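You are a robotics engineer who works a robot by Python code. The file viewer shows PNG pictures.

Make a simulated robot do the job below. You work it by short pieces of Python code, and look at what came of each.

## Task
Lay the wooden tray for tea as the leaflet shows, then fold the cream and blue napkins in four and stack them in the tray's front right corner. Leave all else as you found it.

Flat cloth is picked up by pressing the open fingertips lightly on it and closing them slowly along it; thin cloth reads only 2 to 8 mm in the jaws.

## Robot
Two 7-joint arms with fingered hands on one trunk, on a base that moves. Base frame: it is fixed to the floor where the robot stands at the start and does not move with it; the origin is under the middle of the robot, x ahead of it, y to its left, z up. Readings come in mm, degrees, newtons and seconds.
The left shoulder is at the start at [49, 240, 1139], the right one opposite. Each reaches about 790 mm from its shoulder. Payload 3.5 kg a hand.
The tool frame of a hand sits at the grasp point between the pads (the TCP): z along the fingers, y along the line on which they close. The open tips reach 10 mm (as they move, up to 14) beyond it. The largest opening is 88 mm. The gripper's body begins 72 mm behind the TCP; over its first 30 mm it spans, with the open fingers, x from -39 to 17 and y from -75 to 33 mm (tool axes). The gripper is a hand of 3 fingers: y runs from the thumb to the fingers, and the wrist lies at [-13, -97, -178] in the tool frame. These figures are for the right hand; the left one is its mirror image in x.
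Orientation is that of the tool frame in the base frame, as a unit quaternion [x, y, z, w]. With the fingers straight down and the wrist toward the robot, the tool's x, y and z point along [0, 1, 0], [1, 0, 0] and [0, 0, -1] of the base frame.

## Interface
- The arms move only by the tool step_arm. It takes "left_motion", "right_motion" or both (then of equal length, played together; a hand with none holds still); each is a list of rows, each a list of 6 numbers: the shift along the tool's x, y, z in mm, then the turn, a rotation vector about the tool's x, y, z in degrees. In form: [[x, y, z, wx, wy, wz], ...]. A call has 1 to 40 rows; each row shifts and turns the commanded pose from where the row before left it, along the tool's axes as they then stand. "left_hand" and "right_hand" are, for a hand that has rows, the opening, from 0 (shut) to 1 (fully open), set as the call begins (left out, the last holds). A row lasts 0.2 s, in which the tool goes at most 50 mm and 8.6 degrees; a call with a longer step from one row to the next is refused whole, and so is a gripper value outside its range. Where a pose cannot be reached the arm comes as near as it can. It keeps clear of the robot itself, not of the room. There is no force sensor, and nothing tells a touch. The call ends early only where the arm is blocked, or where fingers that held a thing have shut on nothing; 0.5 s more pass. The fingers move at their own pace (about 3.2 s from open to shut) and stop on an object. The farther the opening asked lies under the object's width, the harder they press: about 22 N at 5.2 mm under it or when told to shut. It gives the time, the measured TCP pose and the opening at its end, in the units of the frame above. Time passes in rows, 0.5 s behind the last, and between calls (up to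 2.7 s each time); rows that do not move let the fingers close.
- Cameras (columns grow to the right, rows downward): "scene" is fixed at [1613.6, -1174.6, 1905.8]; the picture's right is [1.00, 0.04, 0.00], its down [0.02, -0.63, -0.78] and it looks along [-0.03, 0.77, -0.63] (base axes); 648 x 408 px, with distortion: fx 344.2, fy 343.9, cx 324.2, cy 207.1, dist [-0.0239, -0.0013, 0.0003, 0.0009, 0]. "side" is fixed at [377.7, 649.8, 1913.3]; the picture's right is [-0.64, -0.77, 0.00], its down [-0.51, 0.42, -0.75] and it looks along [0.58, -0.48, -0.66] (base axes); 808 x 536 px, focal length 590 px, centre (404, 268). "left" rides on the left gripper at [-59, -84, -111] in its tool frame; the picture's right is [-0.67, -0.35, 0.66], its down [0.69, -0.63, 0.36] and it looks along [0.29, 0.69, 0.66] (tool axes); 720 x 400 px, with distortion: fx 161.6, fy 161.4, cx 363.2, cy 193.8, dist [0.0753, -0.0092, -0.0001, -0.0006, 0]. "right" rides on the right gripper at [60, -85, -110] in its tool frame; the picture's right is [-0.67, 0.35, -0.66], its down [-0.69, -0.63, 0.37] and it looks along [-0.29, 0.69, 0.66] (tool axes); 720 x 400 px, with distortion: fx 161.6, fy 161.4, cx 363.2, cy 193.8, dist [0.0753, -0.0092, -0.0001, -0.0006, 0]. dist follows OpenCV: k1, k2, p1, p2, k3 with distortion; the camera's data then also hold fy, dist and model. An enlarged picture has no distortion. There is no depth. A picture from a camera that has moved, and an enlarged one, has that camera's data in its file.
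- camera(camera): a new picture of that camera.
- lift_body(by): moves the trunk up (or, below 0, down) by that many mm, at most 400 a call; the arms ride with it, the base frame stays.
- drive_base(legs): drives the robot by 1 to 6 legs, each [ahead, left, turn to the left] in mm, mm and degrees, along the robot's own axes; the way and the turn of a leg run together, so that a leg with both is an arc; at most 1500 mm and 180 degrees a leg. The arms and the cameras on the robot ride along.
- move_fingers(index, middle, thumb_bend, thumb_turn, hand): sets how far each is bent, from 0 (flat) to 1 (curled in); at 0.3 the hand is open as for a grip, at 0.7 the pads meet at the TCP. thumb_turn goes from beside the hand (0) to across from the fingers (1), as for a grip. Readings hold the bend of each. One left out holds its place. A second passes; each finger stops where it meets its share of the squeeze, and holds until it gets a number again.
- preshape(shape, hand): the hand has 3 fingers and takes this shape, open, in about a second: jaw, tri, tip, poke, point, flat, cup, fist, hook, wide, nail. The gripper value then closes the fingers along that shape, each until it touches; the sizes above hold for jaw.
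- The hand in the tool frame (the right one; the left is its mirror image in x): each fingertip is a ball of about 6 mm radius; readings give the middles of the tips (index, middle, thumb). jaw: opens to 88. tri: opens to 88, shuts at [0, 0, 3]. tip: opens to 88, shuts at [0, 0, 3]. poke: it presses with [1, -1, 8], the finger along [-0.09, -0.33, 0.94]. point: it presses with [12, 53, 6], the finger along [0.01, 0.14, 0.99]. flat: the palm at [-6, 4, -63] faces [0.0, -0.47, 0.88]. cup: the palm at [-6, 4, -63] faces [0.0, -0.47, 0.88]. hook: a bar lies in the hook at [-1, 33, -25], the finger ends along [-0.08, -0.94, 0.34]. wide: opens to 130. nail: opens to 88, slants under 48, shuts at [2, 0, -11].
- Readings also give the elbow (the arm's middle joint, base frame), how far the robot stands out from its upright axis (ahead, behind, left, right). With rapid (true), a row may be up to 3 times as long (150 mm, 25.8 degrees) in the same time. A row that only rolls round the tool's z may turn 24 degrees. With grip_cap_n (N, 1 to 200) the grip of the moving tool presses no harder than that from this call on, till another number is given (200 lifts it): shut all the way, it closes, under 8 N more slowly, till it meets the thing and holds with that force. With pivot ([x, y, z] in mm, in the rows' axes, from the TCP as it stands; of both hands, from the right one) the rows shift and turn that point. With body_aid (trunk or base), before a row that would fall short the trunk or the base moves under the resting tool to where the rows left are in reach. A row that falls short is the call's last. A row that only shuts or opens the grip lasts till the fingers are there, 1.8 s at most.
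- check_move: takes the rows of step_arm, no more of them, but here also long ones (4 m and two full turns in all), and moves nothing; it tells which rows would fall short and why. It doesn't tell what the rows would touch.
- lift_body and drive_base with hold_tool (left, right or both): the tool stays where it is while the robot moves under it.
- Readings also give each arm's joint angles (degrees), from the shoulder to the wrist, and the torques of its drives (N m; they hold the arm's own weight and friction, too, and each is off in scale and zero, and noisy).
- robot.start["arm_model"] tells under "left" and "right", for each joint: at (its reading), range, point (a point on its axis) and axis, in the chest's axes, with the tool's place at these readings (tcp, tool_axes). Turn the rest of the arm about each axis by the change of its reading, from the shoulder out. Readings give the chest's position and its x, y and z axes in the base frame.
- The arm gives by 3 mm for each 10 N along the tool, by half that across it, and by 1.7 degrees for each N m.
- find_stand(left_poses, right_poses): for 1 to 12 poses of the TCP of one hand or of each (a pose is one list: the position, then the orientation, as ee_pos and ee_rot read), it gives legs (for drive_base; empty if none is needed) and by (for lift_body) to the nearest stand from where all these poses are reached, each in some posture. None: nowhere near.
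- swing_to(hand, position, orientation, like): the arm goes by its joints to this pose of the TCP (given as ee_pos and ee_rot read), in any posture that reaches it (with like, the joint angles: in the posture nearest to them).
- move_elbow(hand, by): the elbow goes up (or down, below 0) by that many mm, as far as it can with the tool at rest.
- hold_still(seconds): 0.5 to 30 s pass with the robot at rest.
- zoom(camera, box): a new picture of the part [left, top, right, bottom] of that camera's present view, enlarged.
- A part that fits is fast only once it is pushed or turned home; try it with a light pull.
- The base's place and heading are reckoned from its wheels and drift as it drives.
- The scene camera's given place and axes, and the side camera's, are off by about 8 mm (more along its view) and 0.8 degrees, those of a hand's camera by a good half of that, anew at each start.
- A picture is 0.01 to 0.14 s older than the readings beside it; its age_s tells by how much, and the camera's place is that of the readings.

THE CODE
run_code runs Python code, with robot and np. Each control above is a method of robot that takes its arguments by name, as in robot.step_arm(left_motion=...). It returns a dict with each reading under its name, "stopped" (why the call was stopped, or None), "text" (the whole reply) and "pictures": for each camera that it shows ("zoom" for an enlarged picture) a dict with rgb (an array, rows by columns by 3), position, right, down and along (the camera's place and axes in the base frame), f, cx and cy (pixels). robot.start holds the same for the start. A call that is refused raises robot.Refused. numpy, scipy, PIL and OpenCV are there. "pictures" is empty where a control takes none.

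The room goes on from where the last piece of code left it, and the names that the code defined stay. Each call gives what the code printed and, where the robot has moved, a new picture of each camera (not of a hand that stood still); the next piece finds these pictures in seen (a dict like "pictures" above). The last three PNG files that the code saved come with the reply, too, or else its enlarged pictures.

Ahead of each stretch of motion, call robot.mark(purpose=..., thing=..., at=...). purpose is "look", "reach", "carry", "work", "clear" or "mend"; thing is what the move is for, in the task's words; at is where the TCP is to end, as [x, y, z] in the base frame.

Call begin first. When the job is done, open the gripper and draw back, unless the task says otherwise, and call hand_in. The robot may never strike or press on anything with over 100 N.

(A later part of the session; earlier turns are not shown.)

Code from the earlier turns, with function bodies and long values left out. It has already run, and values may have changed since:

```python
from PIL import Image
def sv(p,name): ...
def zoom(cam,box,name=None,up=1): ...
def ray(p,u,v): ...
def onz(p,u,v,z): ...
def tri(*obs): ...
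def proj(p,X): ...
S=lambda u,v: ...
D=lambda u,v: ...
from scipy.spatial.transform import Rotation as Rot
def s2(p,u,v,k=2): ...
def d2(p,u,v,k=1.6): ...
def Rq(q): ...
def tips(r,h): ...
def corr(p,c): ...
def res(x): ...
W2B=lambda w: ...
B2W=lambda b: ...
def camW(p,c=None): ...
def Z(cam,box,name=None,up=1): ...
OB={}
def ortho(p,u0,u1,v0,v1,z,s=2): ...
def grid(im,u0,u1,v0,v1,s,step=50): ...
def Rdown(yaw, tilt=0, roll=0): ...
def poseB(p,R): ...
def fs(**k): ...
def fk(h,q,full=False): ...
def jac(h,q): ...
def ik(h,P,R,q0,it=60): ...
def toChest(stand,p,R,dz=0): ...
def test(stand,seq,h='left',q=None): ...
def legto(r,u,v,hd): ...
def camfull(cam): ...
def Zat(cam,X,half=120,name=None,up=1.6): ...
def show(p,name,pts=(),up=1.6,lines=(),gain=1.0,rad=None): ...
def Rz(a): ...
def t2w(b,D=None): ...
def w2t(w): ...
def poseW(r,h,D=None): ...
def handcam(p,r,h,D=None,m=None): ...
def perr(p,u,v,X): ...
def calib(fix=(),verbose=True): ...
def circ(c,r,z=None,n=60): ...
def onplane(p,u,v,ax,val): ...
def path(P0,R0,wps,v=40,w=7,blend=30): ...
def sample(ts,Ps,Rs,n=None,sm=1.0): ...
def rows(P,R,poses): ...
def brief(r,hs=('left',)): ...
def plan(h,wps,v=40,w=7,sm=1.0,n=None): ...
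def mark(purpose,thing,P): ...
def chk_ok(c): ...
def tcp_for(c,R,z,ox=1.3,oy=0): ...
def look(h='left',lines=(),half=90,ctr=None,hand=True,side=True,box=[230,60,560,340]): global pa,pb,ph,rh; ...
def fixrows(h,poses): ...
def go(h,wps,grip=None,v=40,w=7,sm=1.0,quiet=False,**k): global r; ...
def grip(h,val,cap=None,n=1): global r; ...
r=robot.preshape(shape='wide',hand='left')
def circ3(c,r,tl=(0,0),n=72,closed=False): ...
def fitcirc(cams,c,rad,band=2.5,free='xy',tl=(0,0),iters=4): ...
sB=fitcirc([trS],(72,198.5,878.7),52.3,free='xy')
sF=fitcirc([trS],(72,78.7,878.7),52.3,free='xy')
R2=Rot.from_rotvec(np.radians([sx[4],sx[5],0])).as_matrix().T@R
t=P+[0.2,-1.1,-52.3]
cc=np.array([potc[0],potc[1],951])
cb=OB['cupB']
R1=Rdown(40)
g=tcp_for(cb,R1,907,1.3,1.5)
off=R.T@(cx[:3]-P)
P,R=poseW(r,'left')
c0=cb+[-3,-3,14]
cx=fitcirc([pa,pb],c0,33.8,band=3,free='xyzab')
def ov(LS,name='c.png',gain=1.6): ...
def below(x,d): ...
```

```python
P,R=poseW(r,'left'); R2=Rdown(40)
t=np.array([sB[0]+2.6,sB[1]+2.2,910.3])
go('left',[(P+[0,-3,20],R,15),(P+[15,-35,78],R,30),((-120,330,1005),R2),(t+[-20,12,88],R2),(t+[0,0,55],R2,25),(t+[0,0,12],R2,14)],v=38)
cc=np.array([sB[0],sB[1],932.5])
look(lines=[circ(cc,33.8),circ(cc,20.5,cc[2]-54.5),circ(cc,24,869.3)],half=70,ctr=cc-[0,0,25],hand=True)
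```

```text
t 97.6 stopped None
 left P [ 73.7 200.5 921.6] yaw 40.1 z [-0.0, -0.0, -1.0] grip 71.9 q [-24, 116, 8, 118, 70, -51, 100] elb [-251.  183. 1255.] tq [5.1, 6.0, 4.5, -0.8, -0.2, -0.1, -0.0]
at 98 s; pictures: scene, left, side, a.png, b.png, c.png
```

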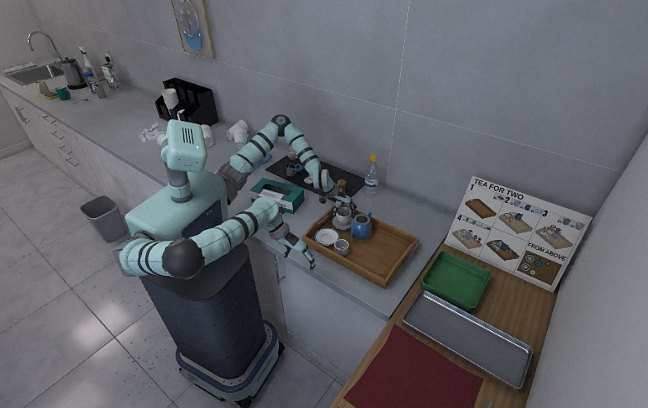

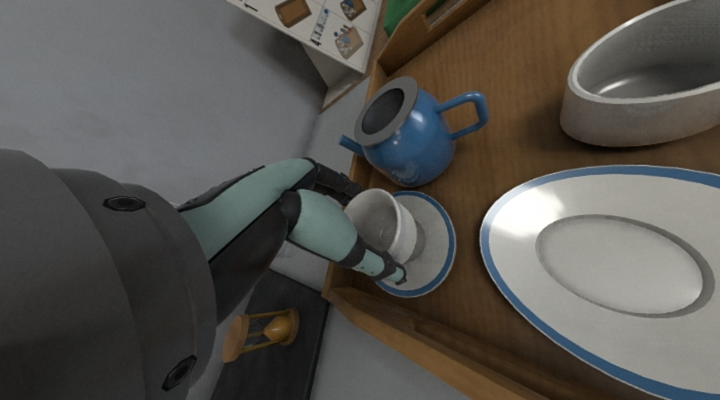

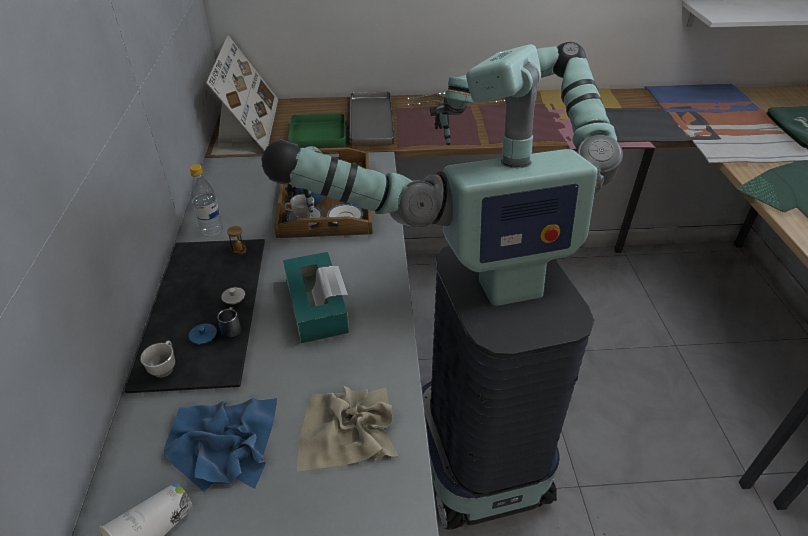

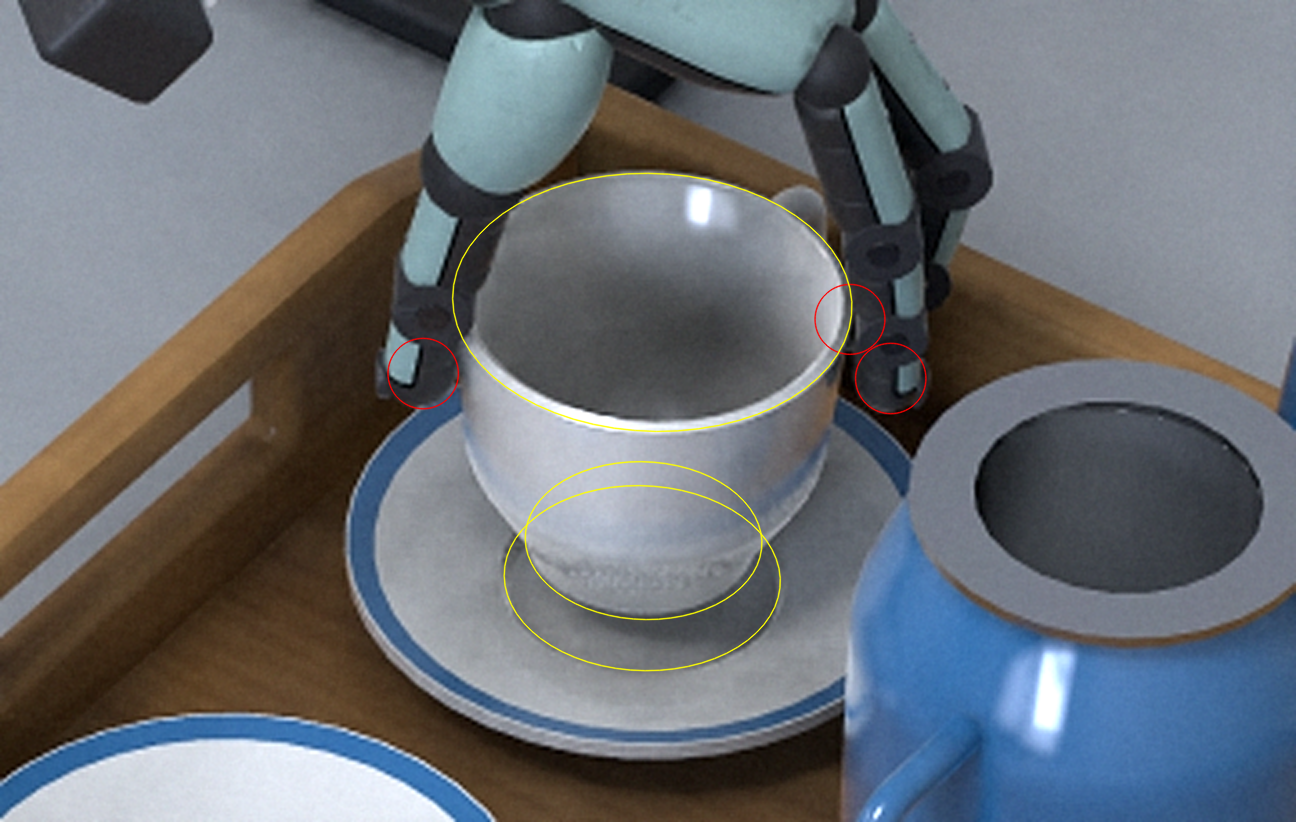

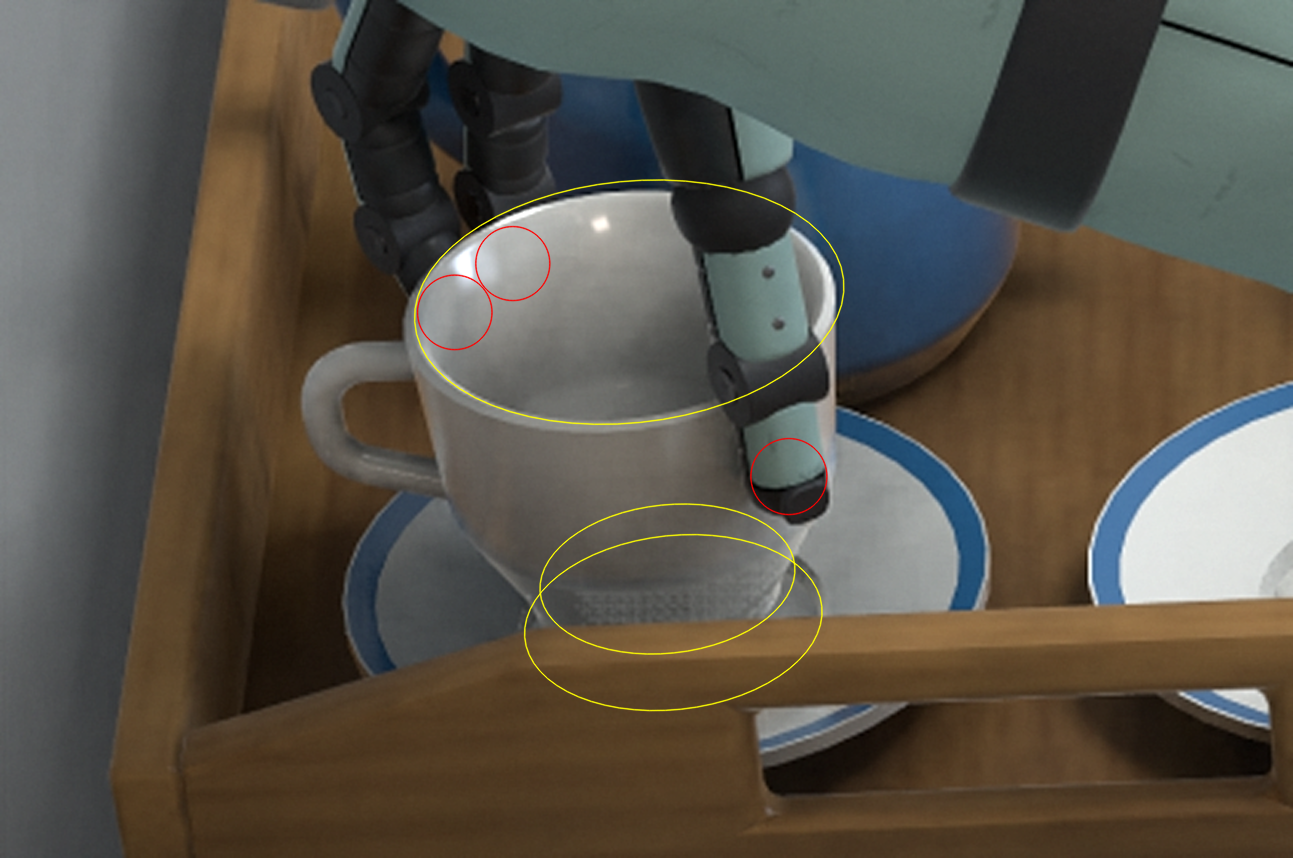

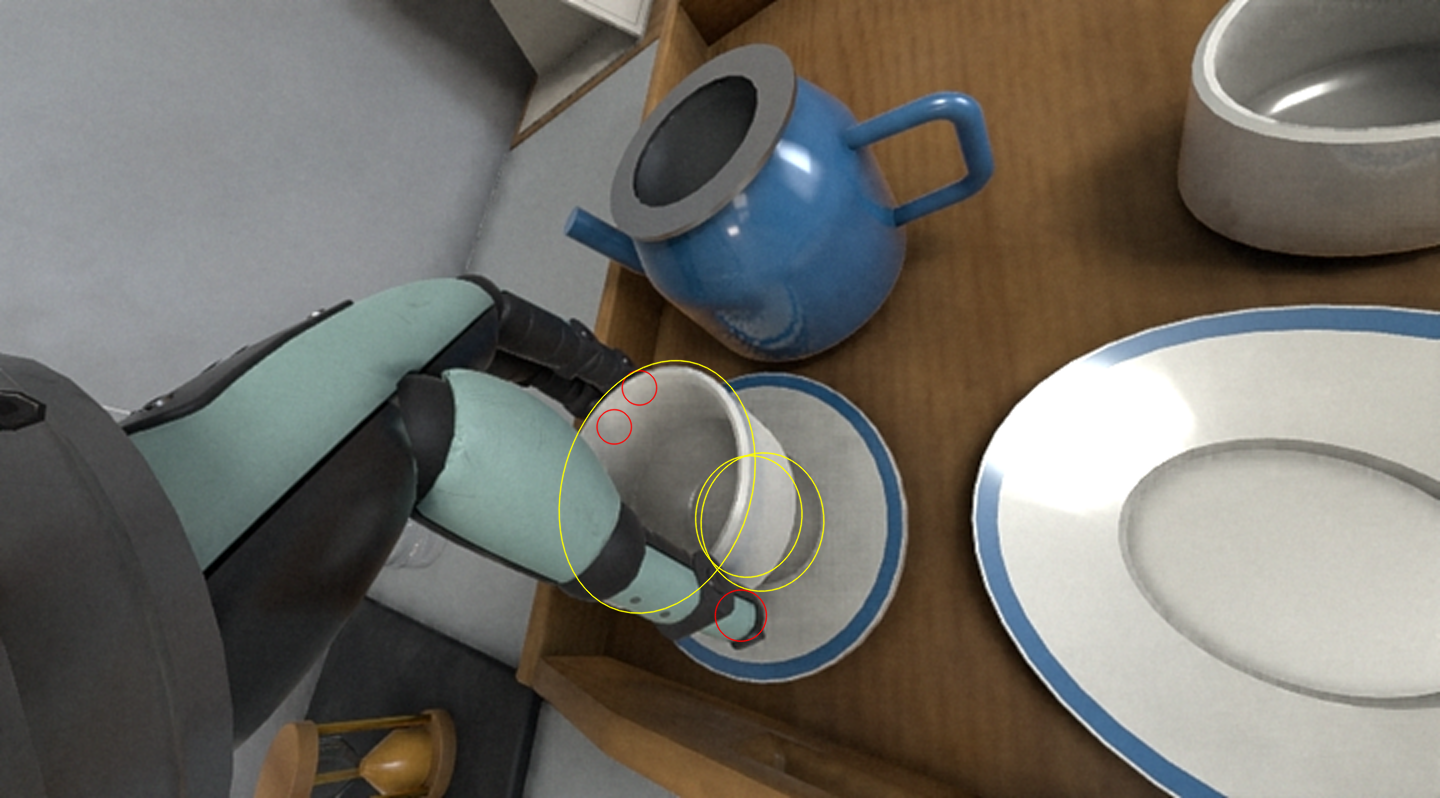

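```python
P,R=poseW(r,'left'); t=np.array([P[0]+0.8,P[1]-1.2,909.8])
go('left',[(t+[0,0,5],R,5),(t,R,4)])
mark('clear','cup',t+[0,0,60])
grip('left',0.68)
P,R=poseW(r,'left')
ca=OB['cupA']; R1=Rdown(105); g=tcp_for(ca,R1,911,1.3,0)
mark('reach','cup',g)
go('left',[(P+[0,0,30],R,18),(P+[-25,15,85],R,35),((-250,380,1005),Rdown(78)),(g+[15,-12,70],R1,38),(g+[0,0,28],R1,20),(g,R1,11)],grip=0.68,v=46)
look(lines=[circ(ca,34)],half=70,hand=False)
q=Zat('scene',(110,150,900),110); show(q,'c.png',up=2,gain=1.5,lines=[circ((*sB[:2],920),33.8)])
```

```text
t 99.3 stopped None
 left P [ 74.7 198.9 909.9] yaw 40.1 z [-0.0, -0.0, -1.0] grip 71.9 q [-31, 120, 10, 117, 65, -46, 105] elb [-235.  177. 1266.] tq [4.3, 5.3, 3.2, -0.4, 0.0, -0.1, 0.0]
t 100.8 stopped None
 left P [ 74.6 199.  909.2] yaw 40.1 z [-0.0, -0.0, -1.0] grip 87.4 q [-31, 120, 10, 117, 65, -46, 105] elb [-235.  177. 1266.] tq [4.6, 5.5, 3.9, -1.0, -0.2, -0.1, 0.0]
 tips [[-4.6, 45.6, 3.4], [8.8, 49.8, 3.7], [0.3, -51.5, 0.6]] [0.32, 0.3, 0.3, 0.97]
t 106.6 stopped None
 left P [-476.9  485.6  911.1] yaw 105.2 z [-0.0, 0.0, -1.0] grip 87.1 q [-39, 50, 77, 66, 67, -80, 45] elb [-471.  102. 1043.] tq [-6.0, 8.1, 3.8, 2.6, -0.1, 0.1, 0.0]
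at 107 s; pictures: scene, left, side, a.png, b.png, c.png
```

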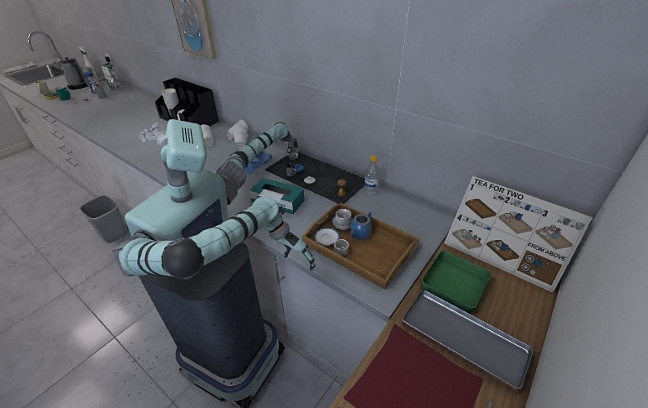

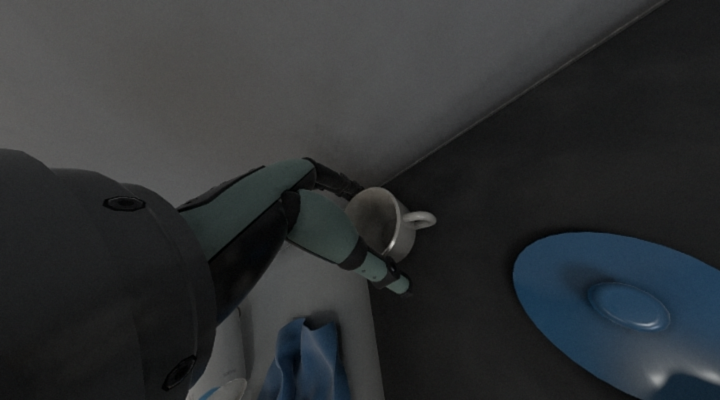

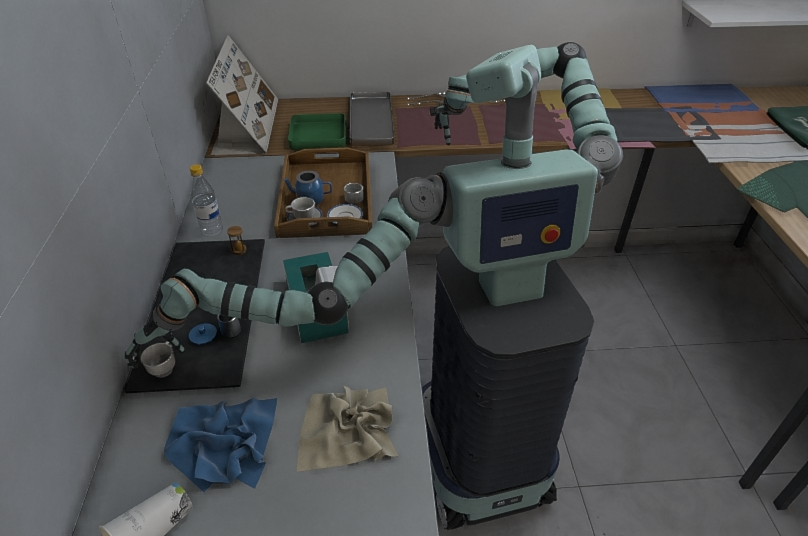

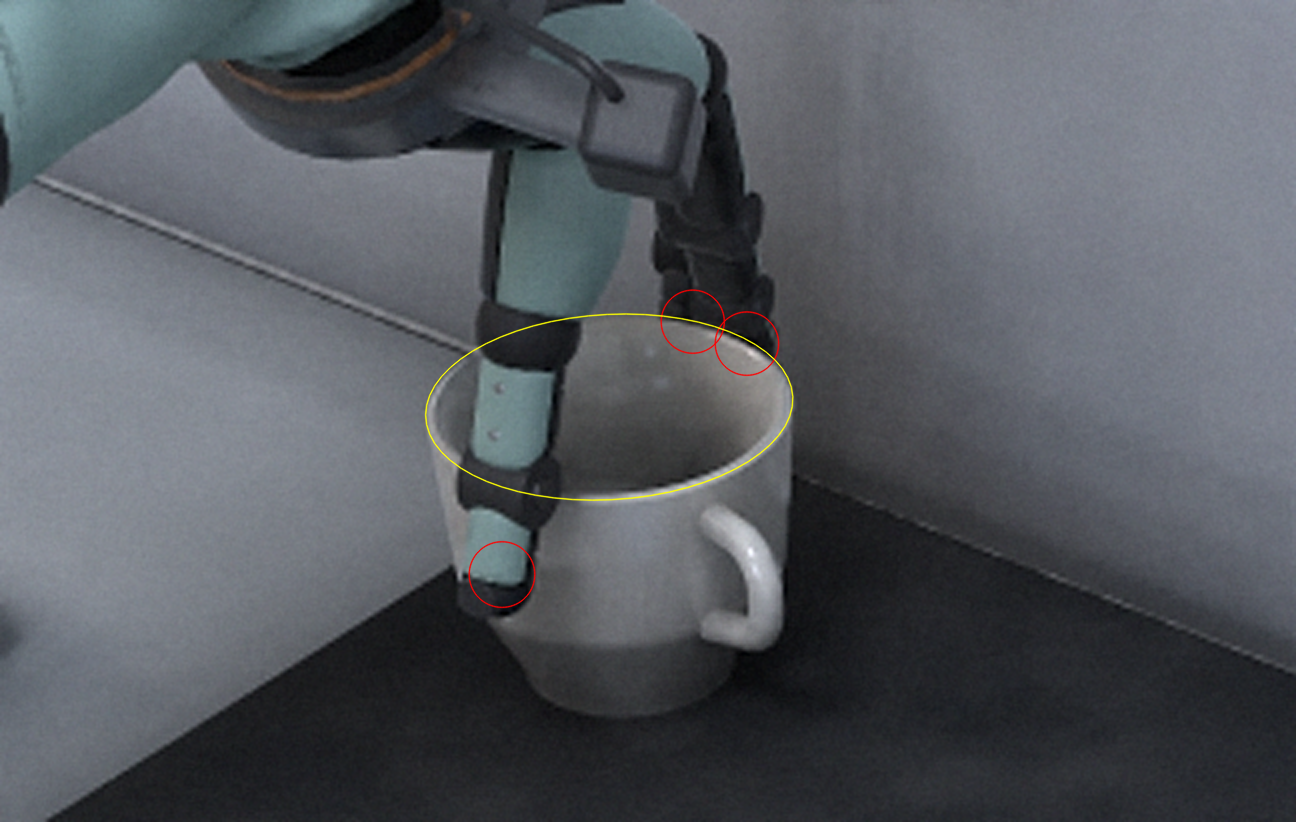

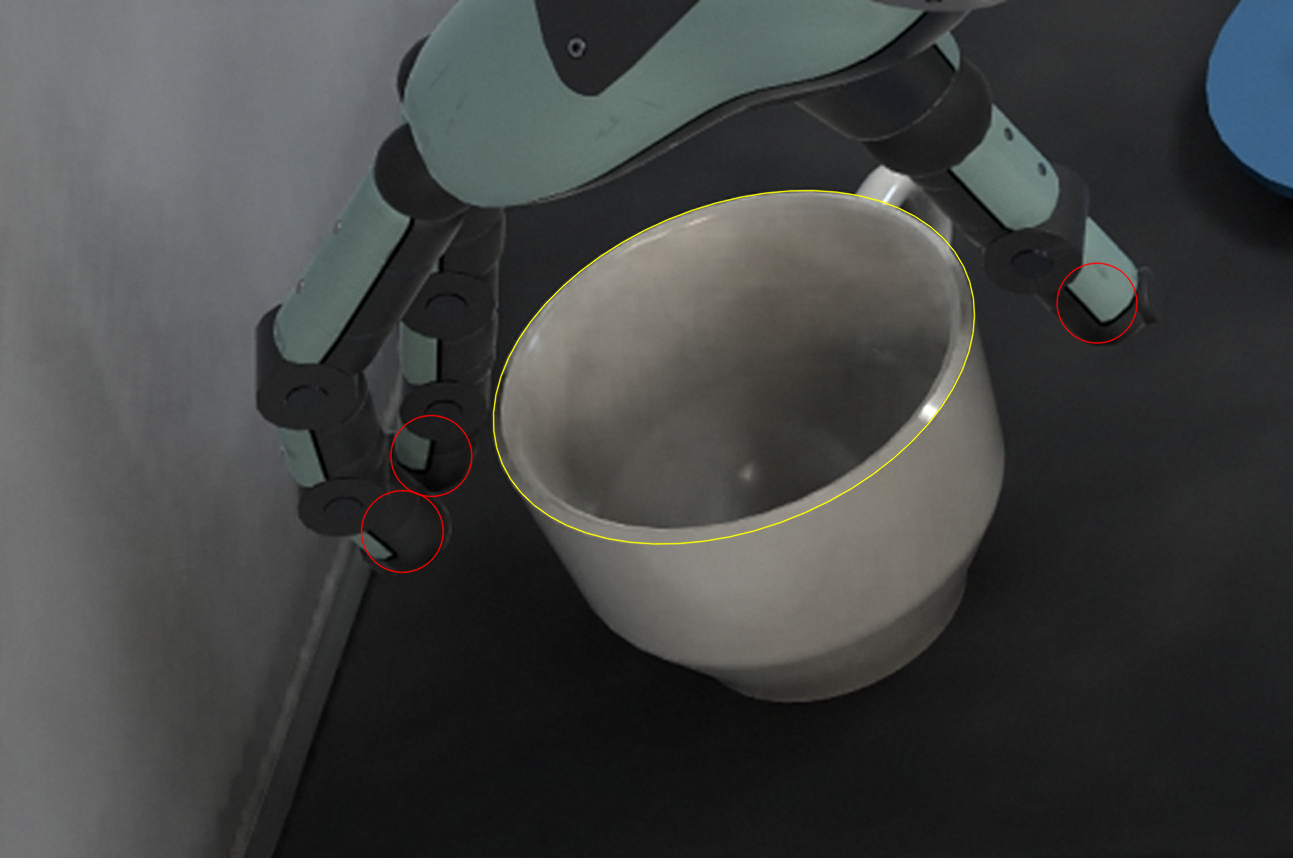

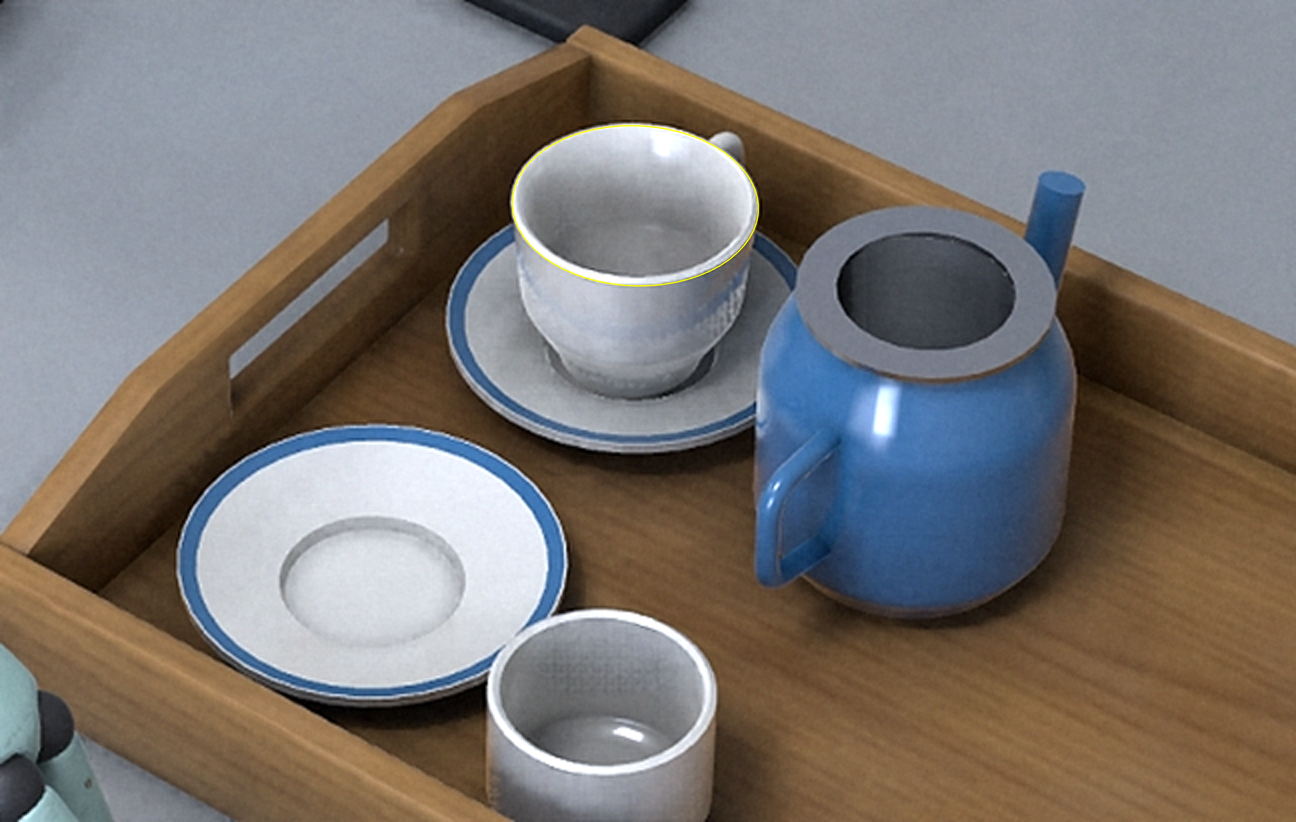

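```python
grip('left',0,cap=8)
P,R=poseW(r,'left')
mark('carry','cup',(sF[0],sF[1],913))
go('left',[(P+[0,0,14],R,6)]); print(r['left_fingertips'])
c0=ca+[0,0,14]
look(lines=[circ(c0,34),circ(c0,20.5,c0[2]-54.5)],half=70,hand=False)
```

```text
t 108.5 stopped None
 left P [-476.9  485.6  911.1] yaw 105.2 z [0.0, 0.0, -1.0] grip 65.7 q [-39, 50, 77, 66, 67, -80, 45] elb [-471.  102. 1043.] tq [-6.0, 8.3, 3.8, 2.5, -0.0, 0.0, 0.0]
 tips [[-5.5, 41.3, 4.8], [8.6, 36.6, 4.1], [-0.4, -36.0, 3.2]] [0.36, 0.42, 0.44, 0.99]
t 109.7 stopped None
 left P [-476.4  485.5  924.9] yaw 105.1 z [-0.0, 0.0, -1.0] grip 63.9 q [-40, 51, 78, 66, 68, -82, 46] elb [-473.  103. 1050.] tq [-6.1, 8.8, 4.2, 2.4, -0.1, 0.1, 0.0]
[[-5.1, 40.0, 4.9], [8.6, 36.6, 4.1], [-0.3, -34.9, 3.3]]
at 110 s; pictures: scene, left, side, a.png, b.png
```

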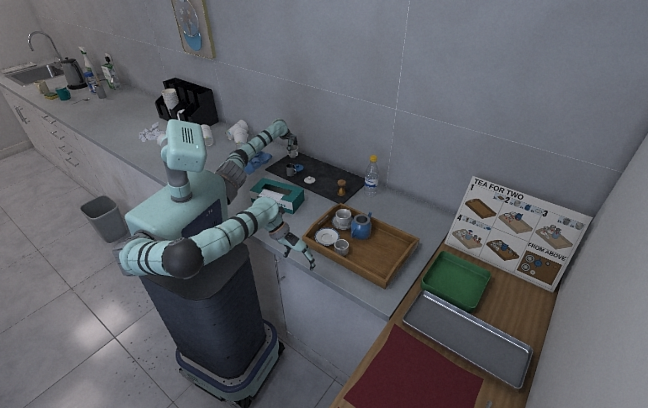

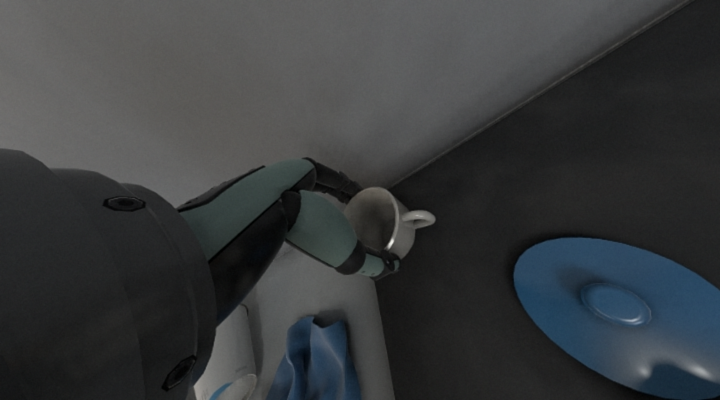

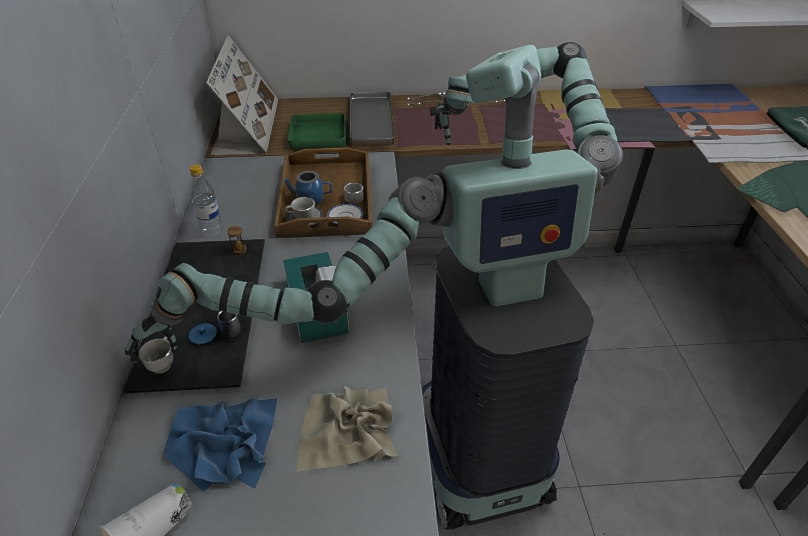

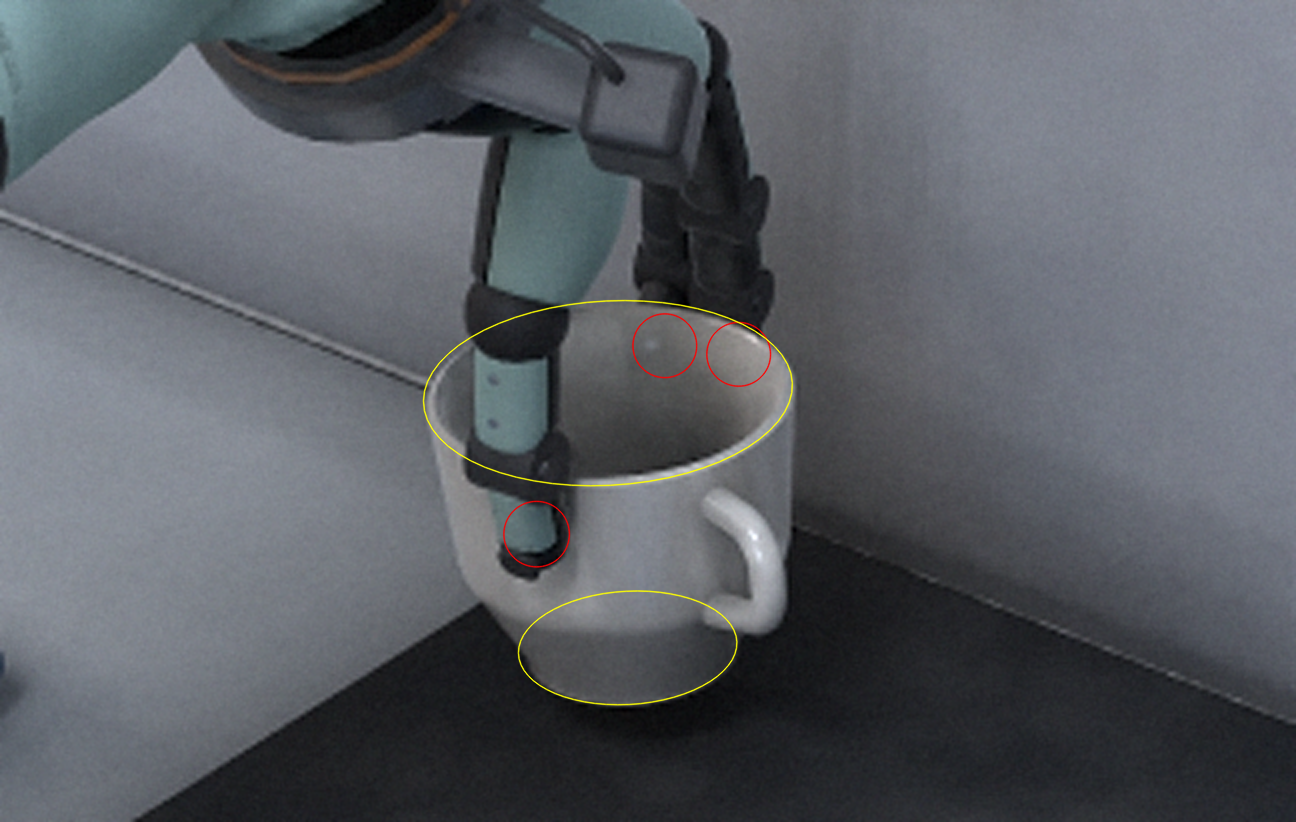

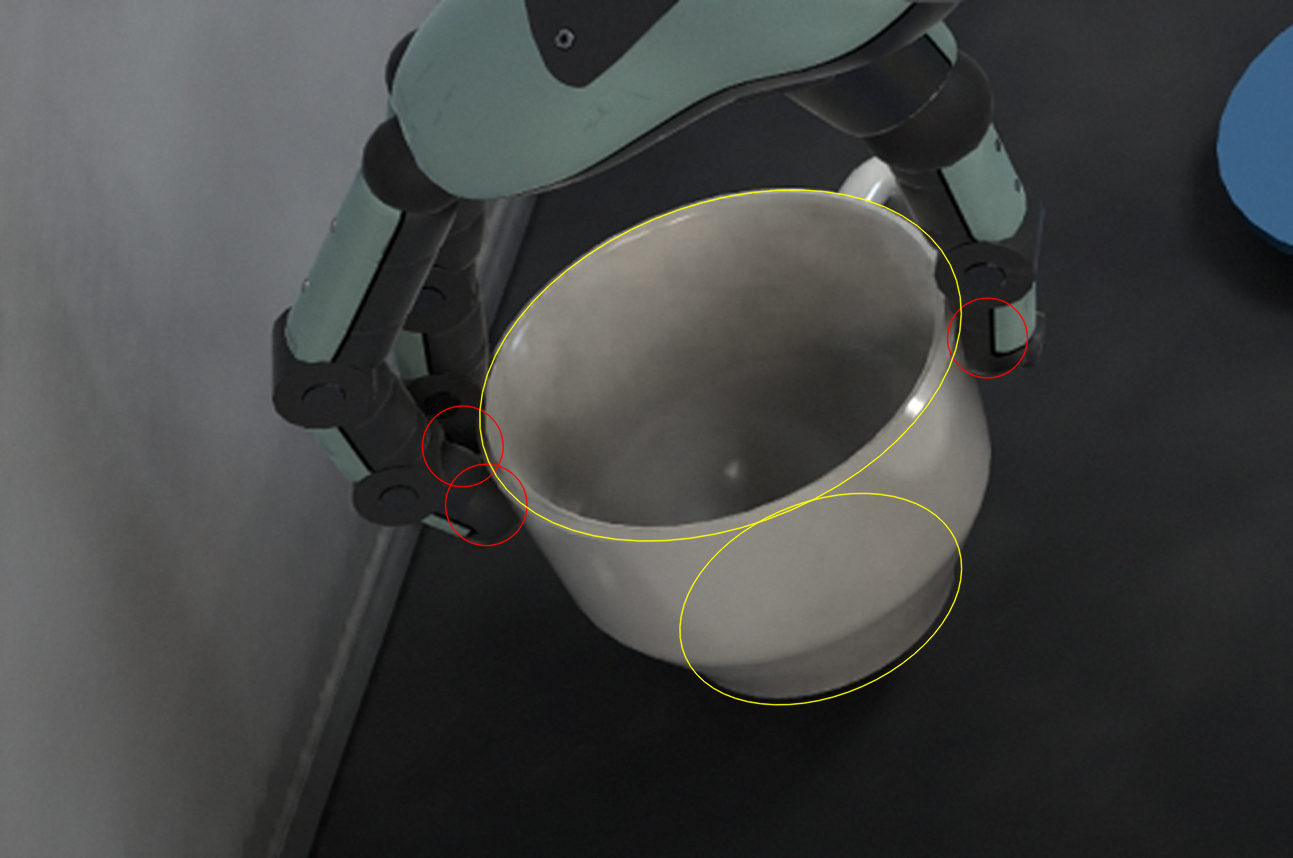

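```python
P,R=poseW(r,'left'); R2=Rdown(32.7)
t=tcp_for(sF,R2,913.2,1.4,0.5)
go('left',[(P+[0,-3,20],R,15),(P+[25,-40,80],R,30),((-200,320,1010),Rdown(72)),((0,150,1008),Rdown(40)),(t+[-5,8,80],R2,30),(t+[0,0,50],R2,22),(t+[0,0,12],R2,14)],v=38,w=6)
cc=np.array([sF[0],sF[1],932.3])
look(lines=[circ(cc,33.8),circ(cc,20.5,cc[2]-54.5),circ(cc,24,869.3)],half=70,ctr=cc-[0,0,25],hand=False)
```

```text
t 115.7 stopped None
 left P [ 70.9  76.  924.5] yaw 32.7 z [0.0, -0.0, -1.0] grip 64.5 q [-44, 124, 32, 133, 65, -63, 121] elb [-210.  169. 1272.] tq [5.4, 2.7, 4.0, -0.5, -0.2, -0.2, -0.0]
at 116 s; pictures: scene, left, side, a.png, b.png
```

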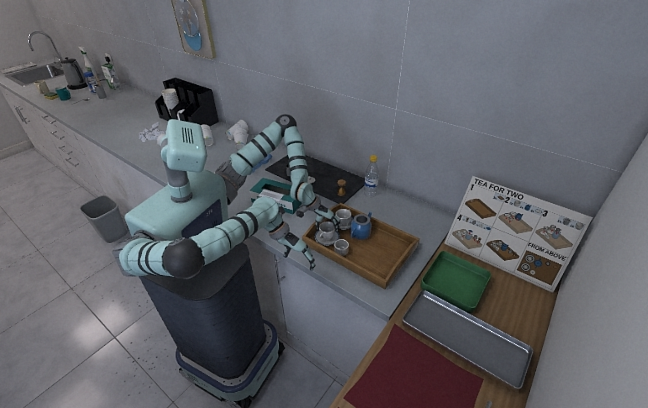

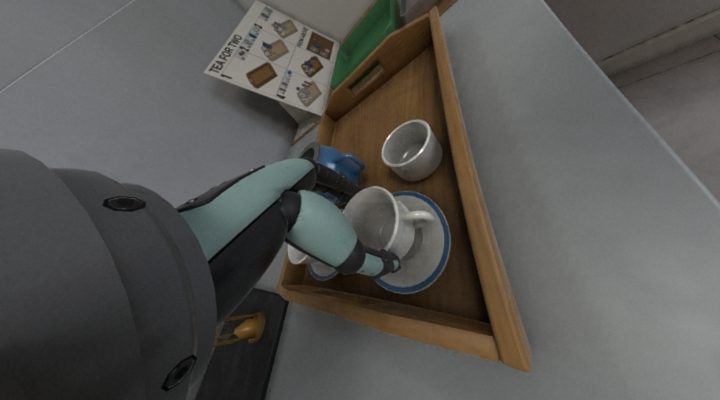

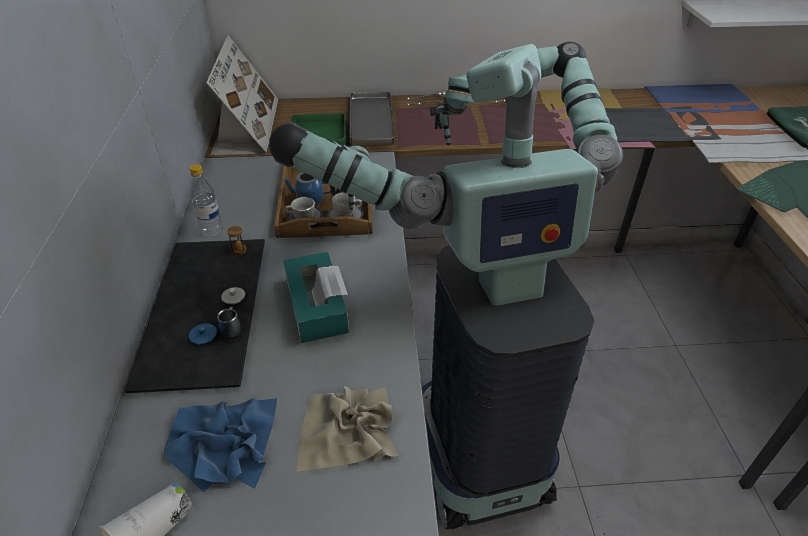

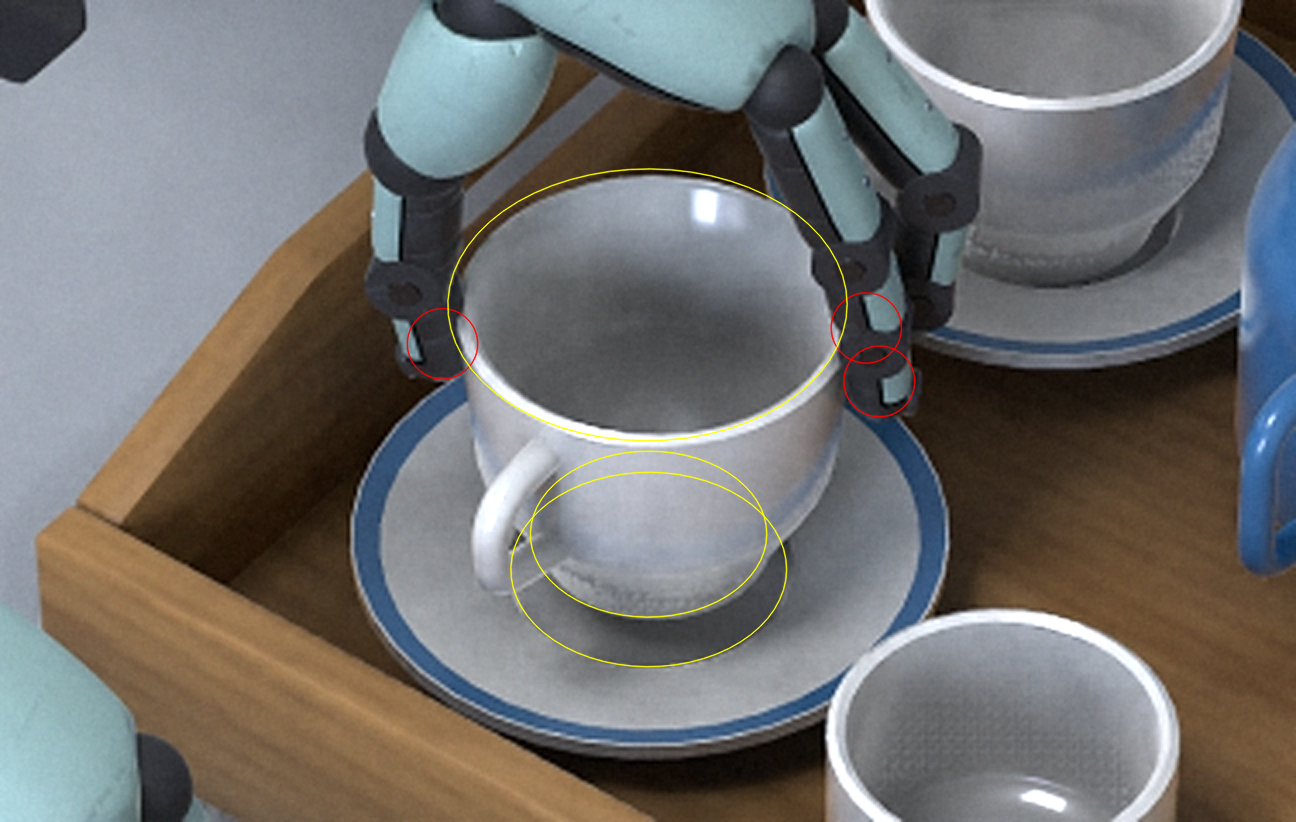

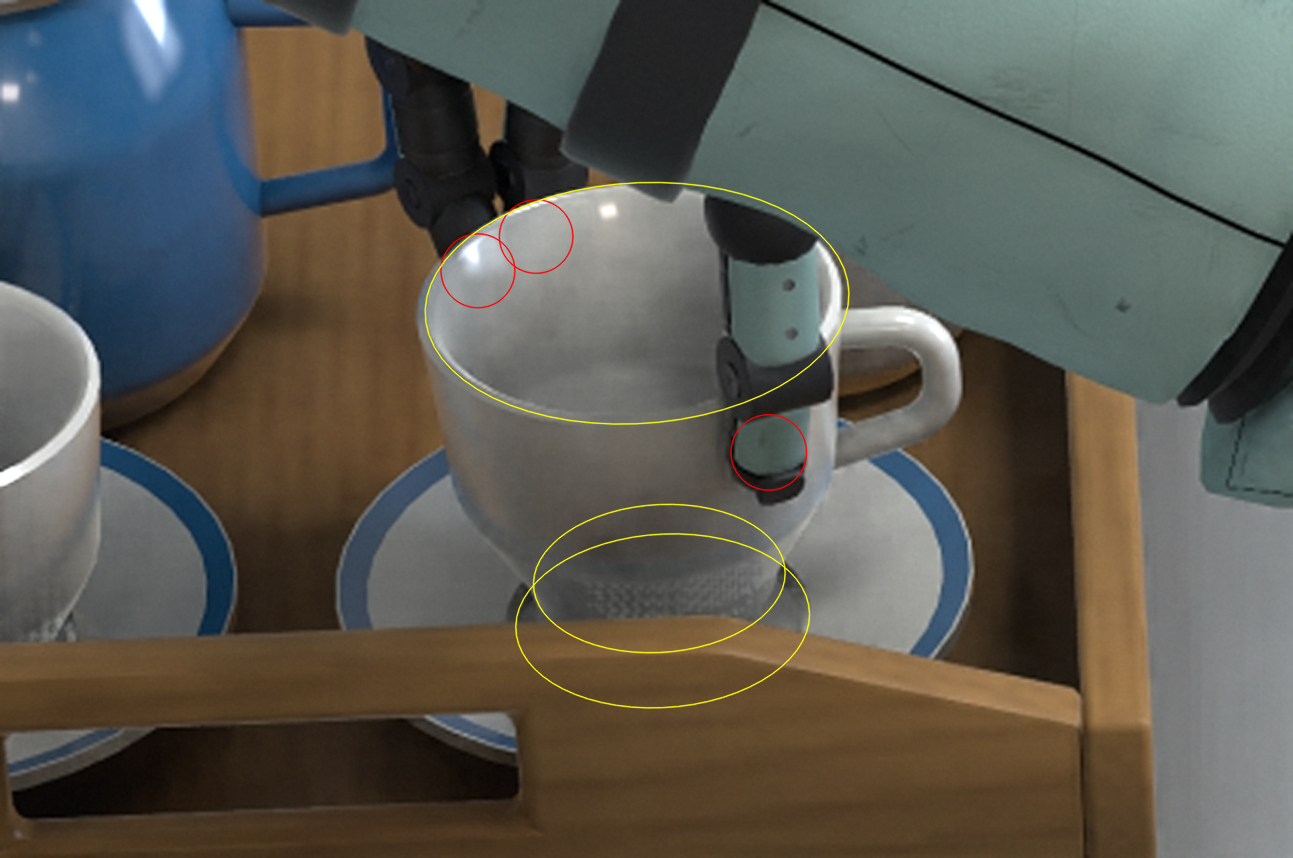

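```python
P,R=poseW(r,'left'); t=np.array([P[0],P[1]-0.3,912.7])
go('left',[(t+[0,0,5],R,5),(t,R,4)])
mark('clear','cup',t+[0,0,60])
grip('left',0.65)
def chk(h,poses):
    P,R=poseW(r,h); c=robot.check_move(**{h+'_motion':rows(P,R,[(np.array(p,float),q) for p,q in poses])}); print(c['text'][:700])
chk('left',[((70,76,990),Rdown(33)),((-61,373,990),Rdown(70)),((-61,373,934),Rdown(70)),((-61,373,1020),Rdown(70)),((170,290,1040),Rdown(40)),((349,228,1000),Rdown(30)),((349,228,933),Rdown(30))])
```

```text
t 116.9 stopped None
 left P [ 71.6  75.7 914.1] yaw 32.7 z [0.0, -0.0, -1.0] grip 65.7 q [-46, 126, 32, 133, 62, -61, 124] elb [-201.  166. 1273.] tq [4.8, 2.8, 3.5, -0.3, -0.2, -0.1, 0.1]
t 118.6 stopped None
 left P [ 71.   75.6 913.2] yaw 32.7 z [0.0, -0.0, -1.0] grip 82.2 q [-46, 126, 32, 133, 61, -61, 124] elb [-200.  167. 1273.] tq [5.2, 2.5, 3.6, -0.2, -0.2, -0.3, 0.0]
 tips [[-6.0, 49.3, 2.3], [8.9, 47.6, 4.0], [-0.3, -48.5, 2.0]] [0.3, 0.32, 0.34, 0.98]
every row is in reach
left fingertips at the last pose, as now bent (base frame): [[1935.0, -165.0, 928.0], [1935.0, -150.0, 926.0], [1837.0, -151.0, 928.0]]
at 119 s; pictures: scene, left, side
```

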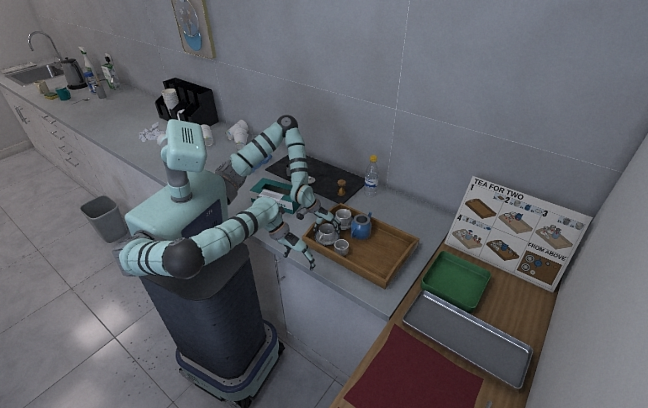

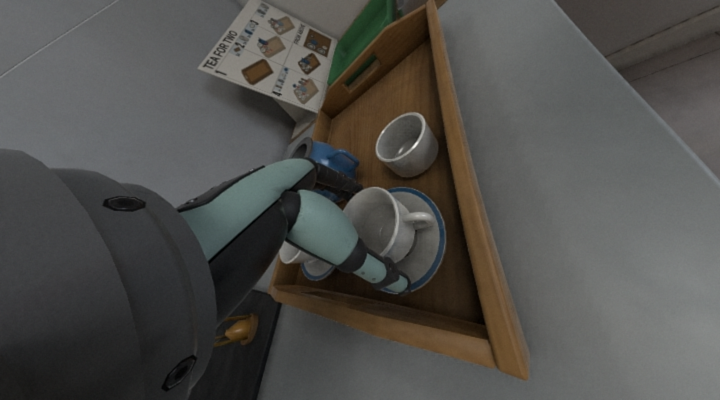

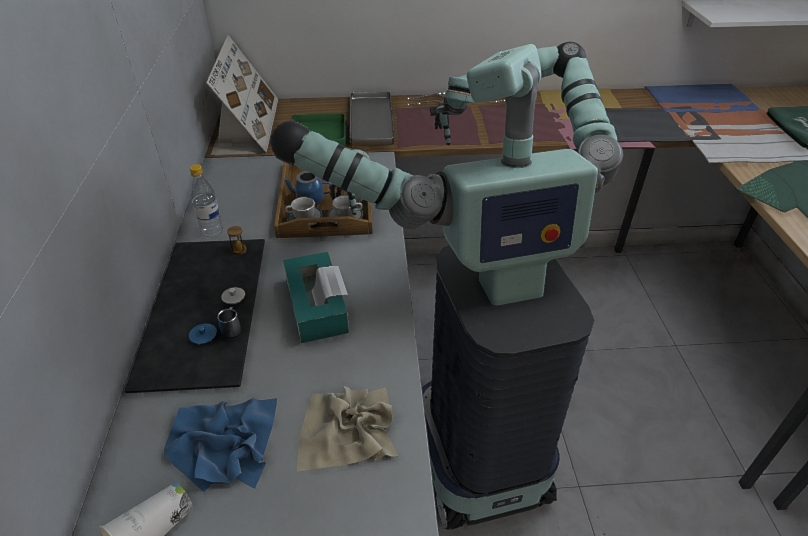

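```python
P,R=poseW(r,'left')
tm=OB['timer']; R1=Rdown(62); g=tcp_for(tm,R1,934,1.3,0.5)
mark('reach','sand timer',g)
go('left',[(P+[0,0,30],R,18),(P+[-8,25,75],R,35),(g+[15,-50,60],R1),(g+[0,0,28],R1,22),(g,R1,11)],grip=None,v=46)
look(lines=[circ(tm,20)],half=60,hand=False)
q=Zat('scene',(110,150,900),110); show(q,'c.png',up=2,gain=1.5,lines=[circ((*sF[:2],920),33.8)])
```

```text
t 122.1 stopped None
 left P [-60.1 372.1 933.4] yaw 61.9 z [-0.0, -0.0, -1.0] grip 81.8 q [-32, 75, 40, 101, 78, -80, 72] elb [-383.  179. 1103.] tq [0.6, 7.5, 5.6, 1.1, -0.1, -0.0, 0.0]
at 122 s; pictures: scene, left, side, a.png, b.png, c.png
```

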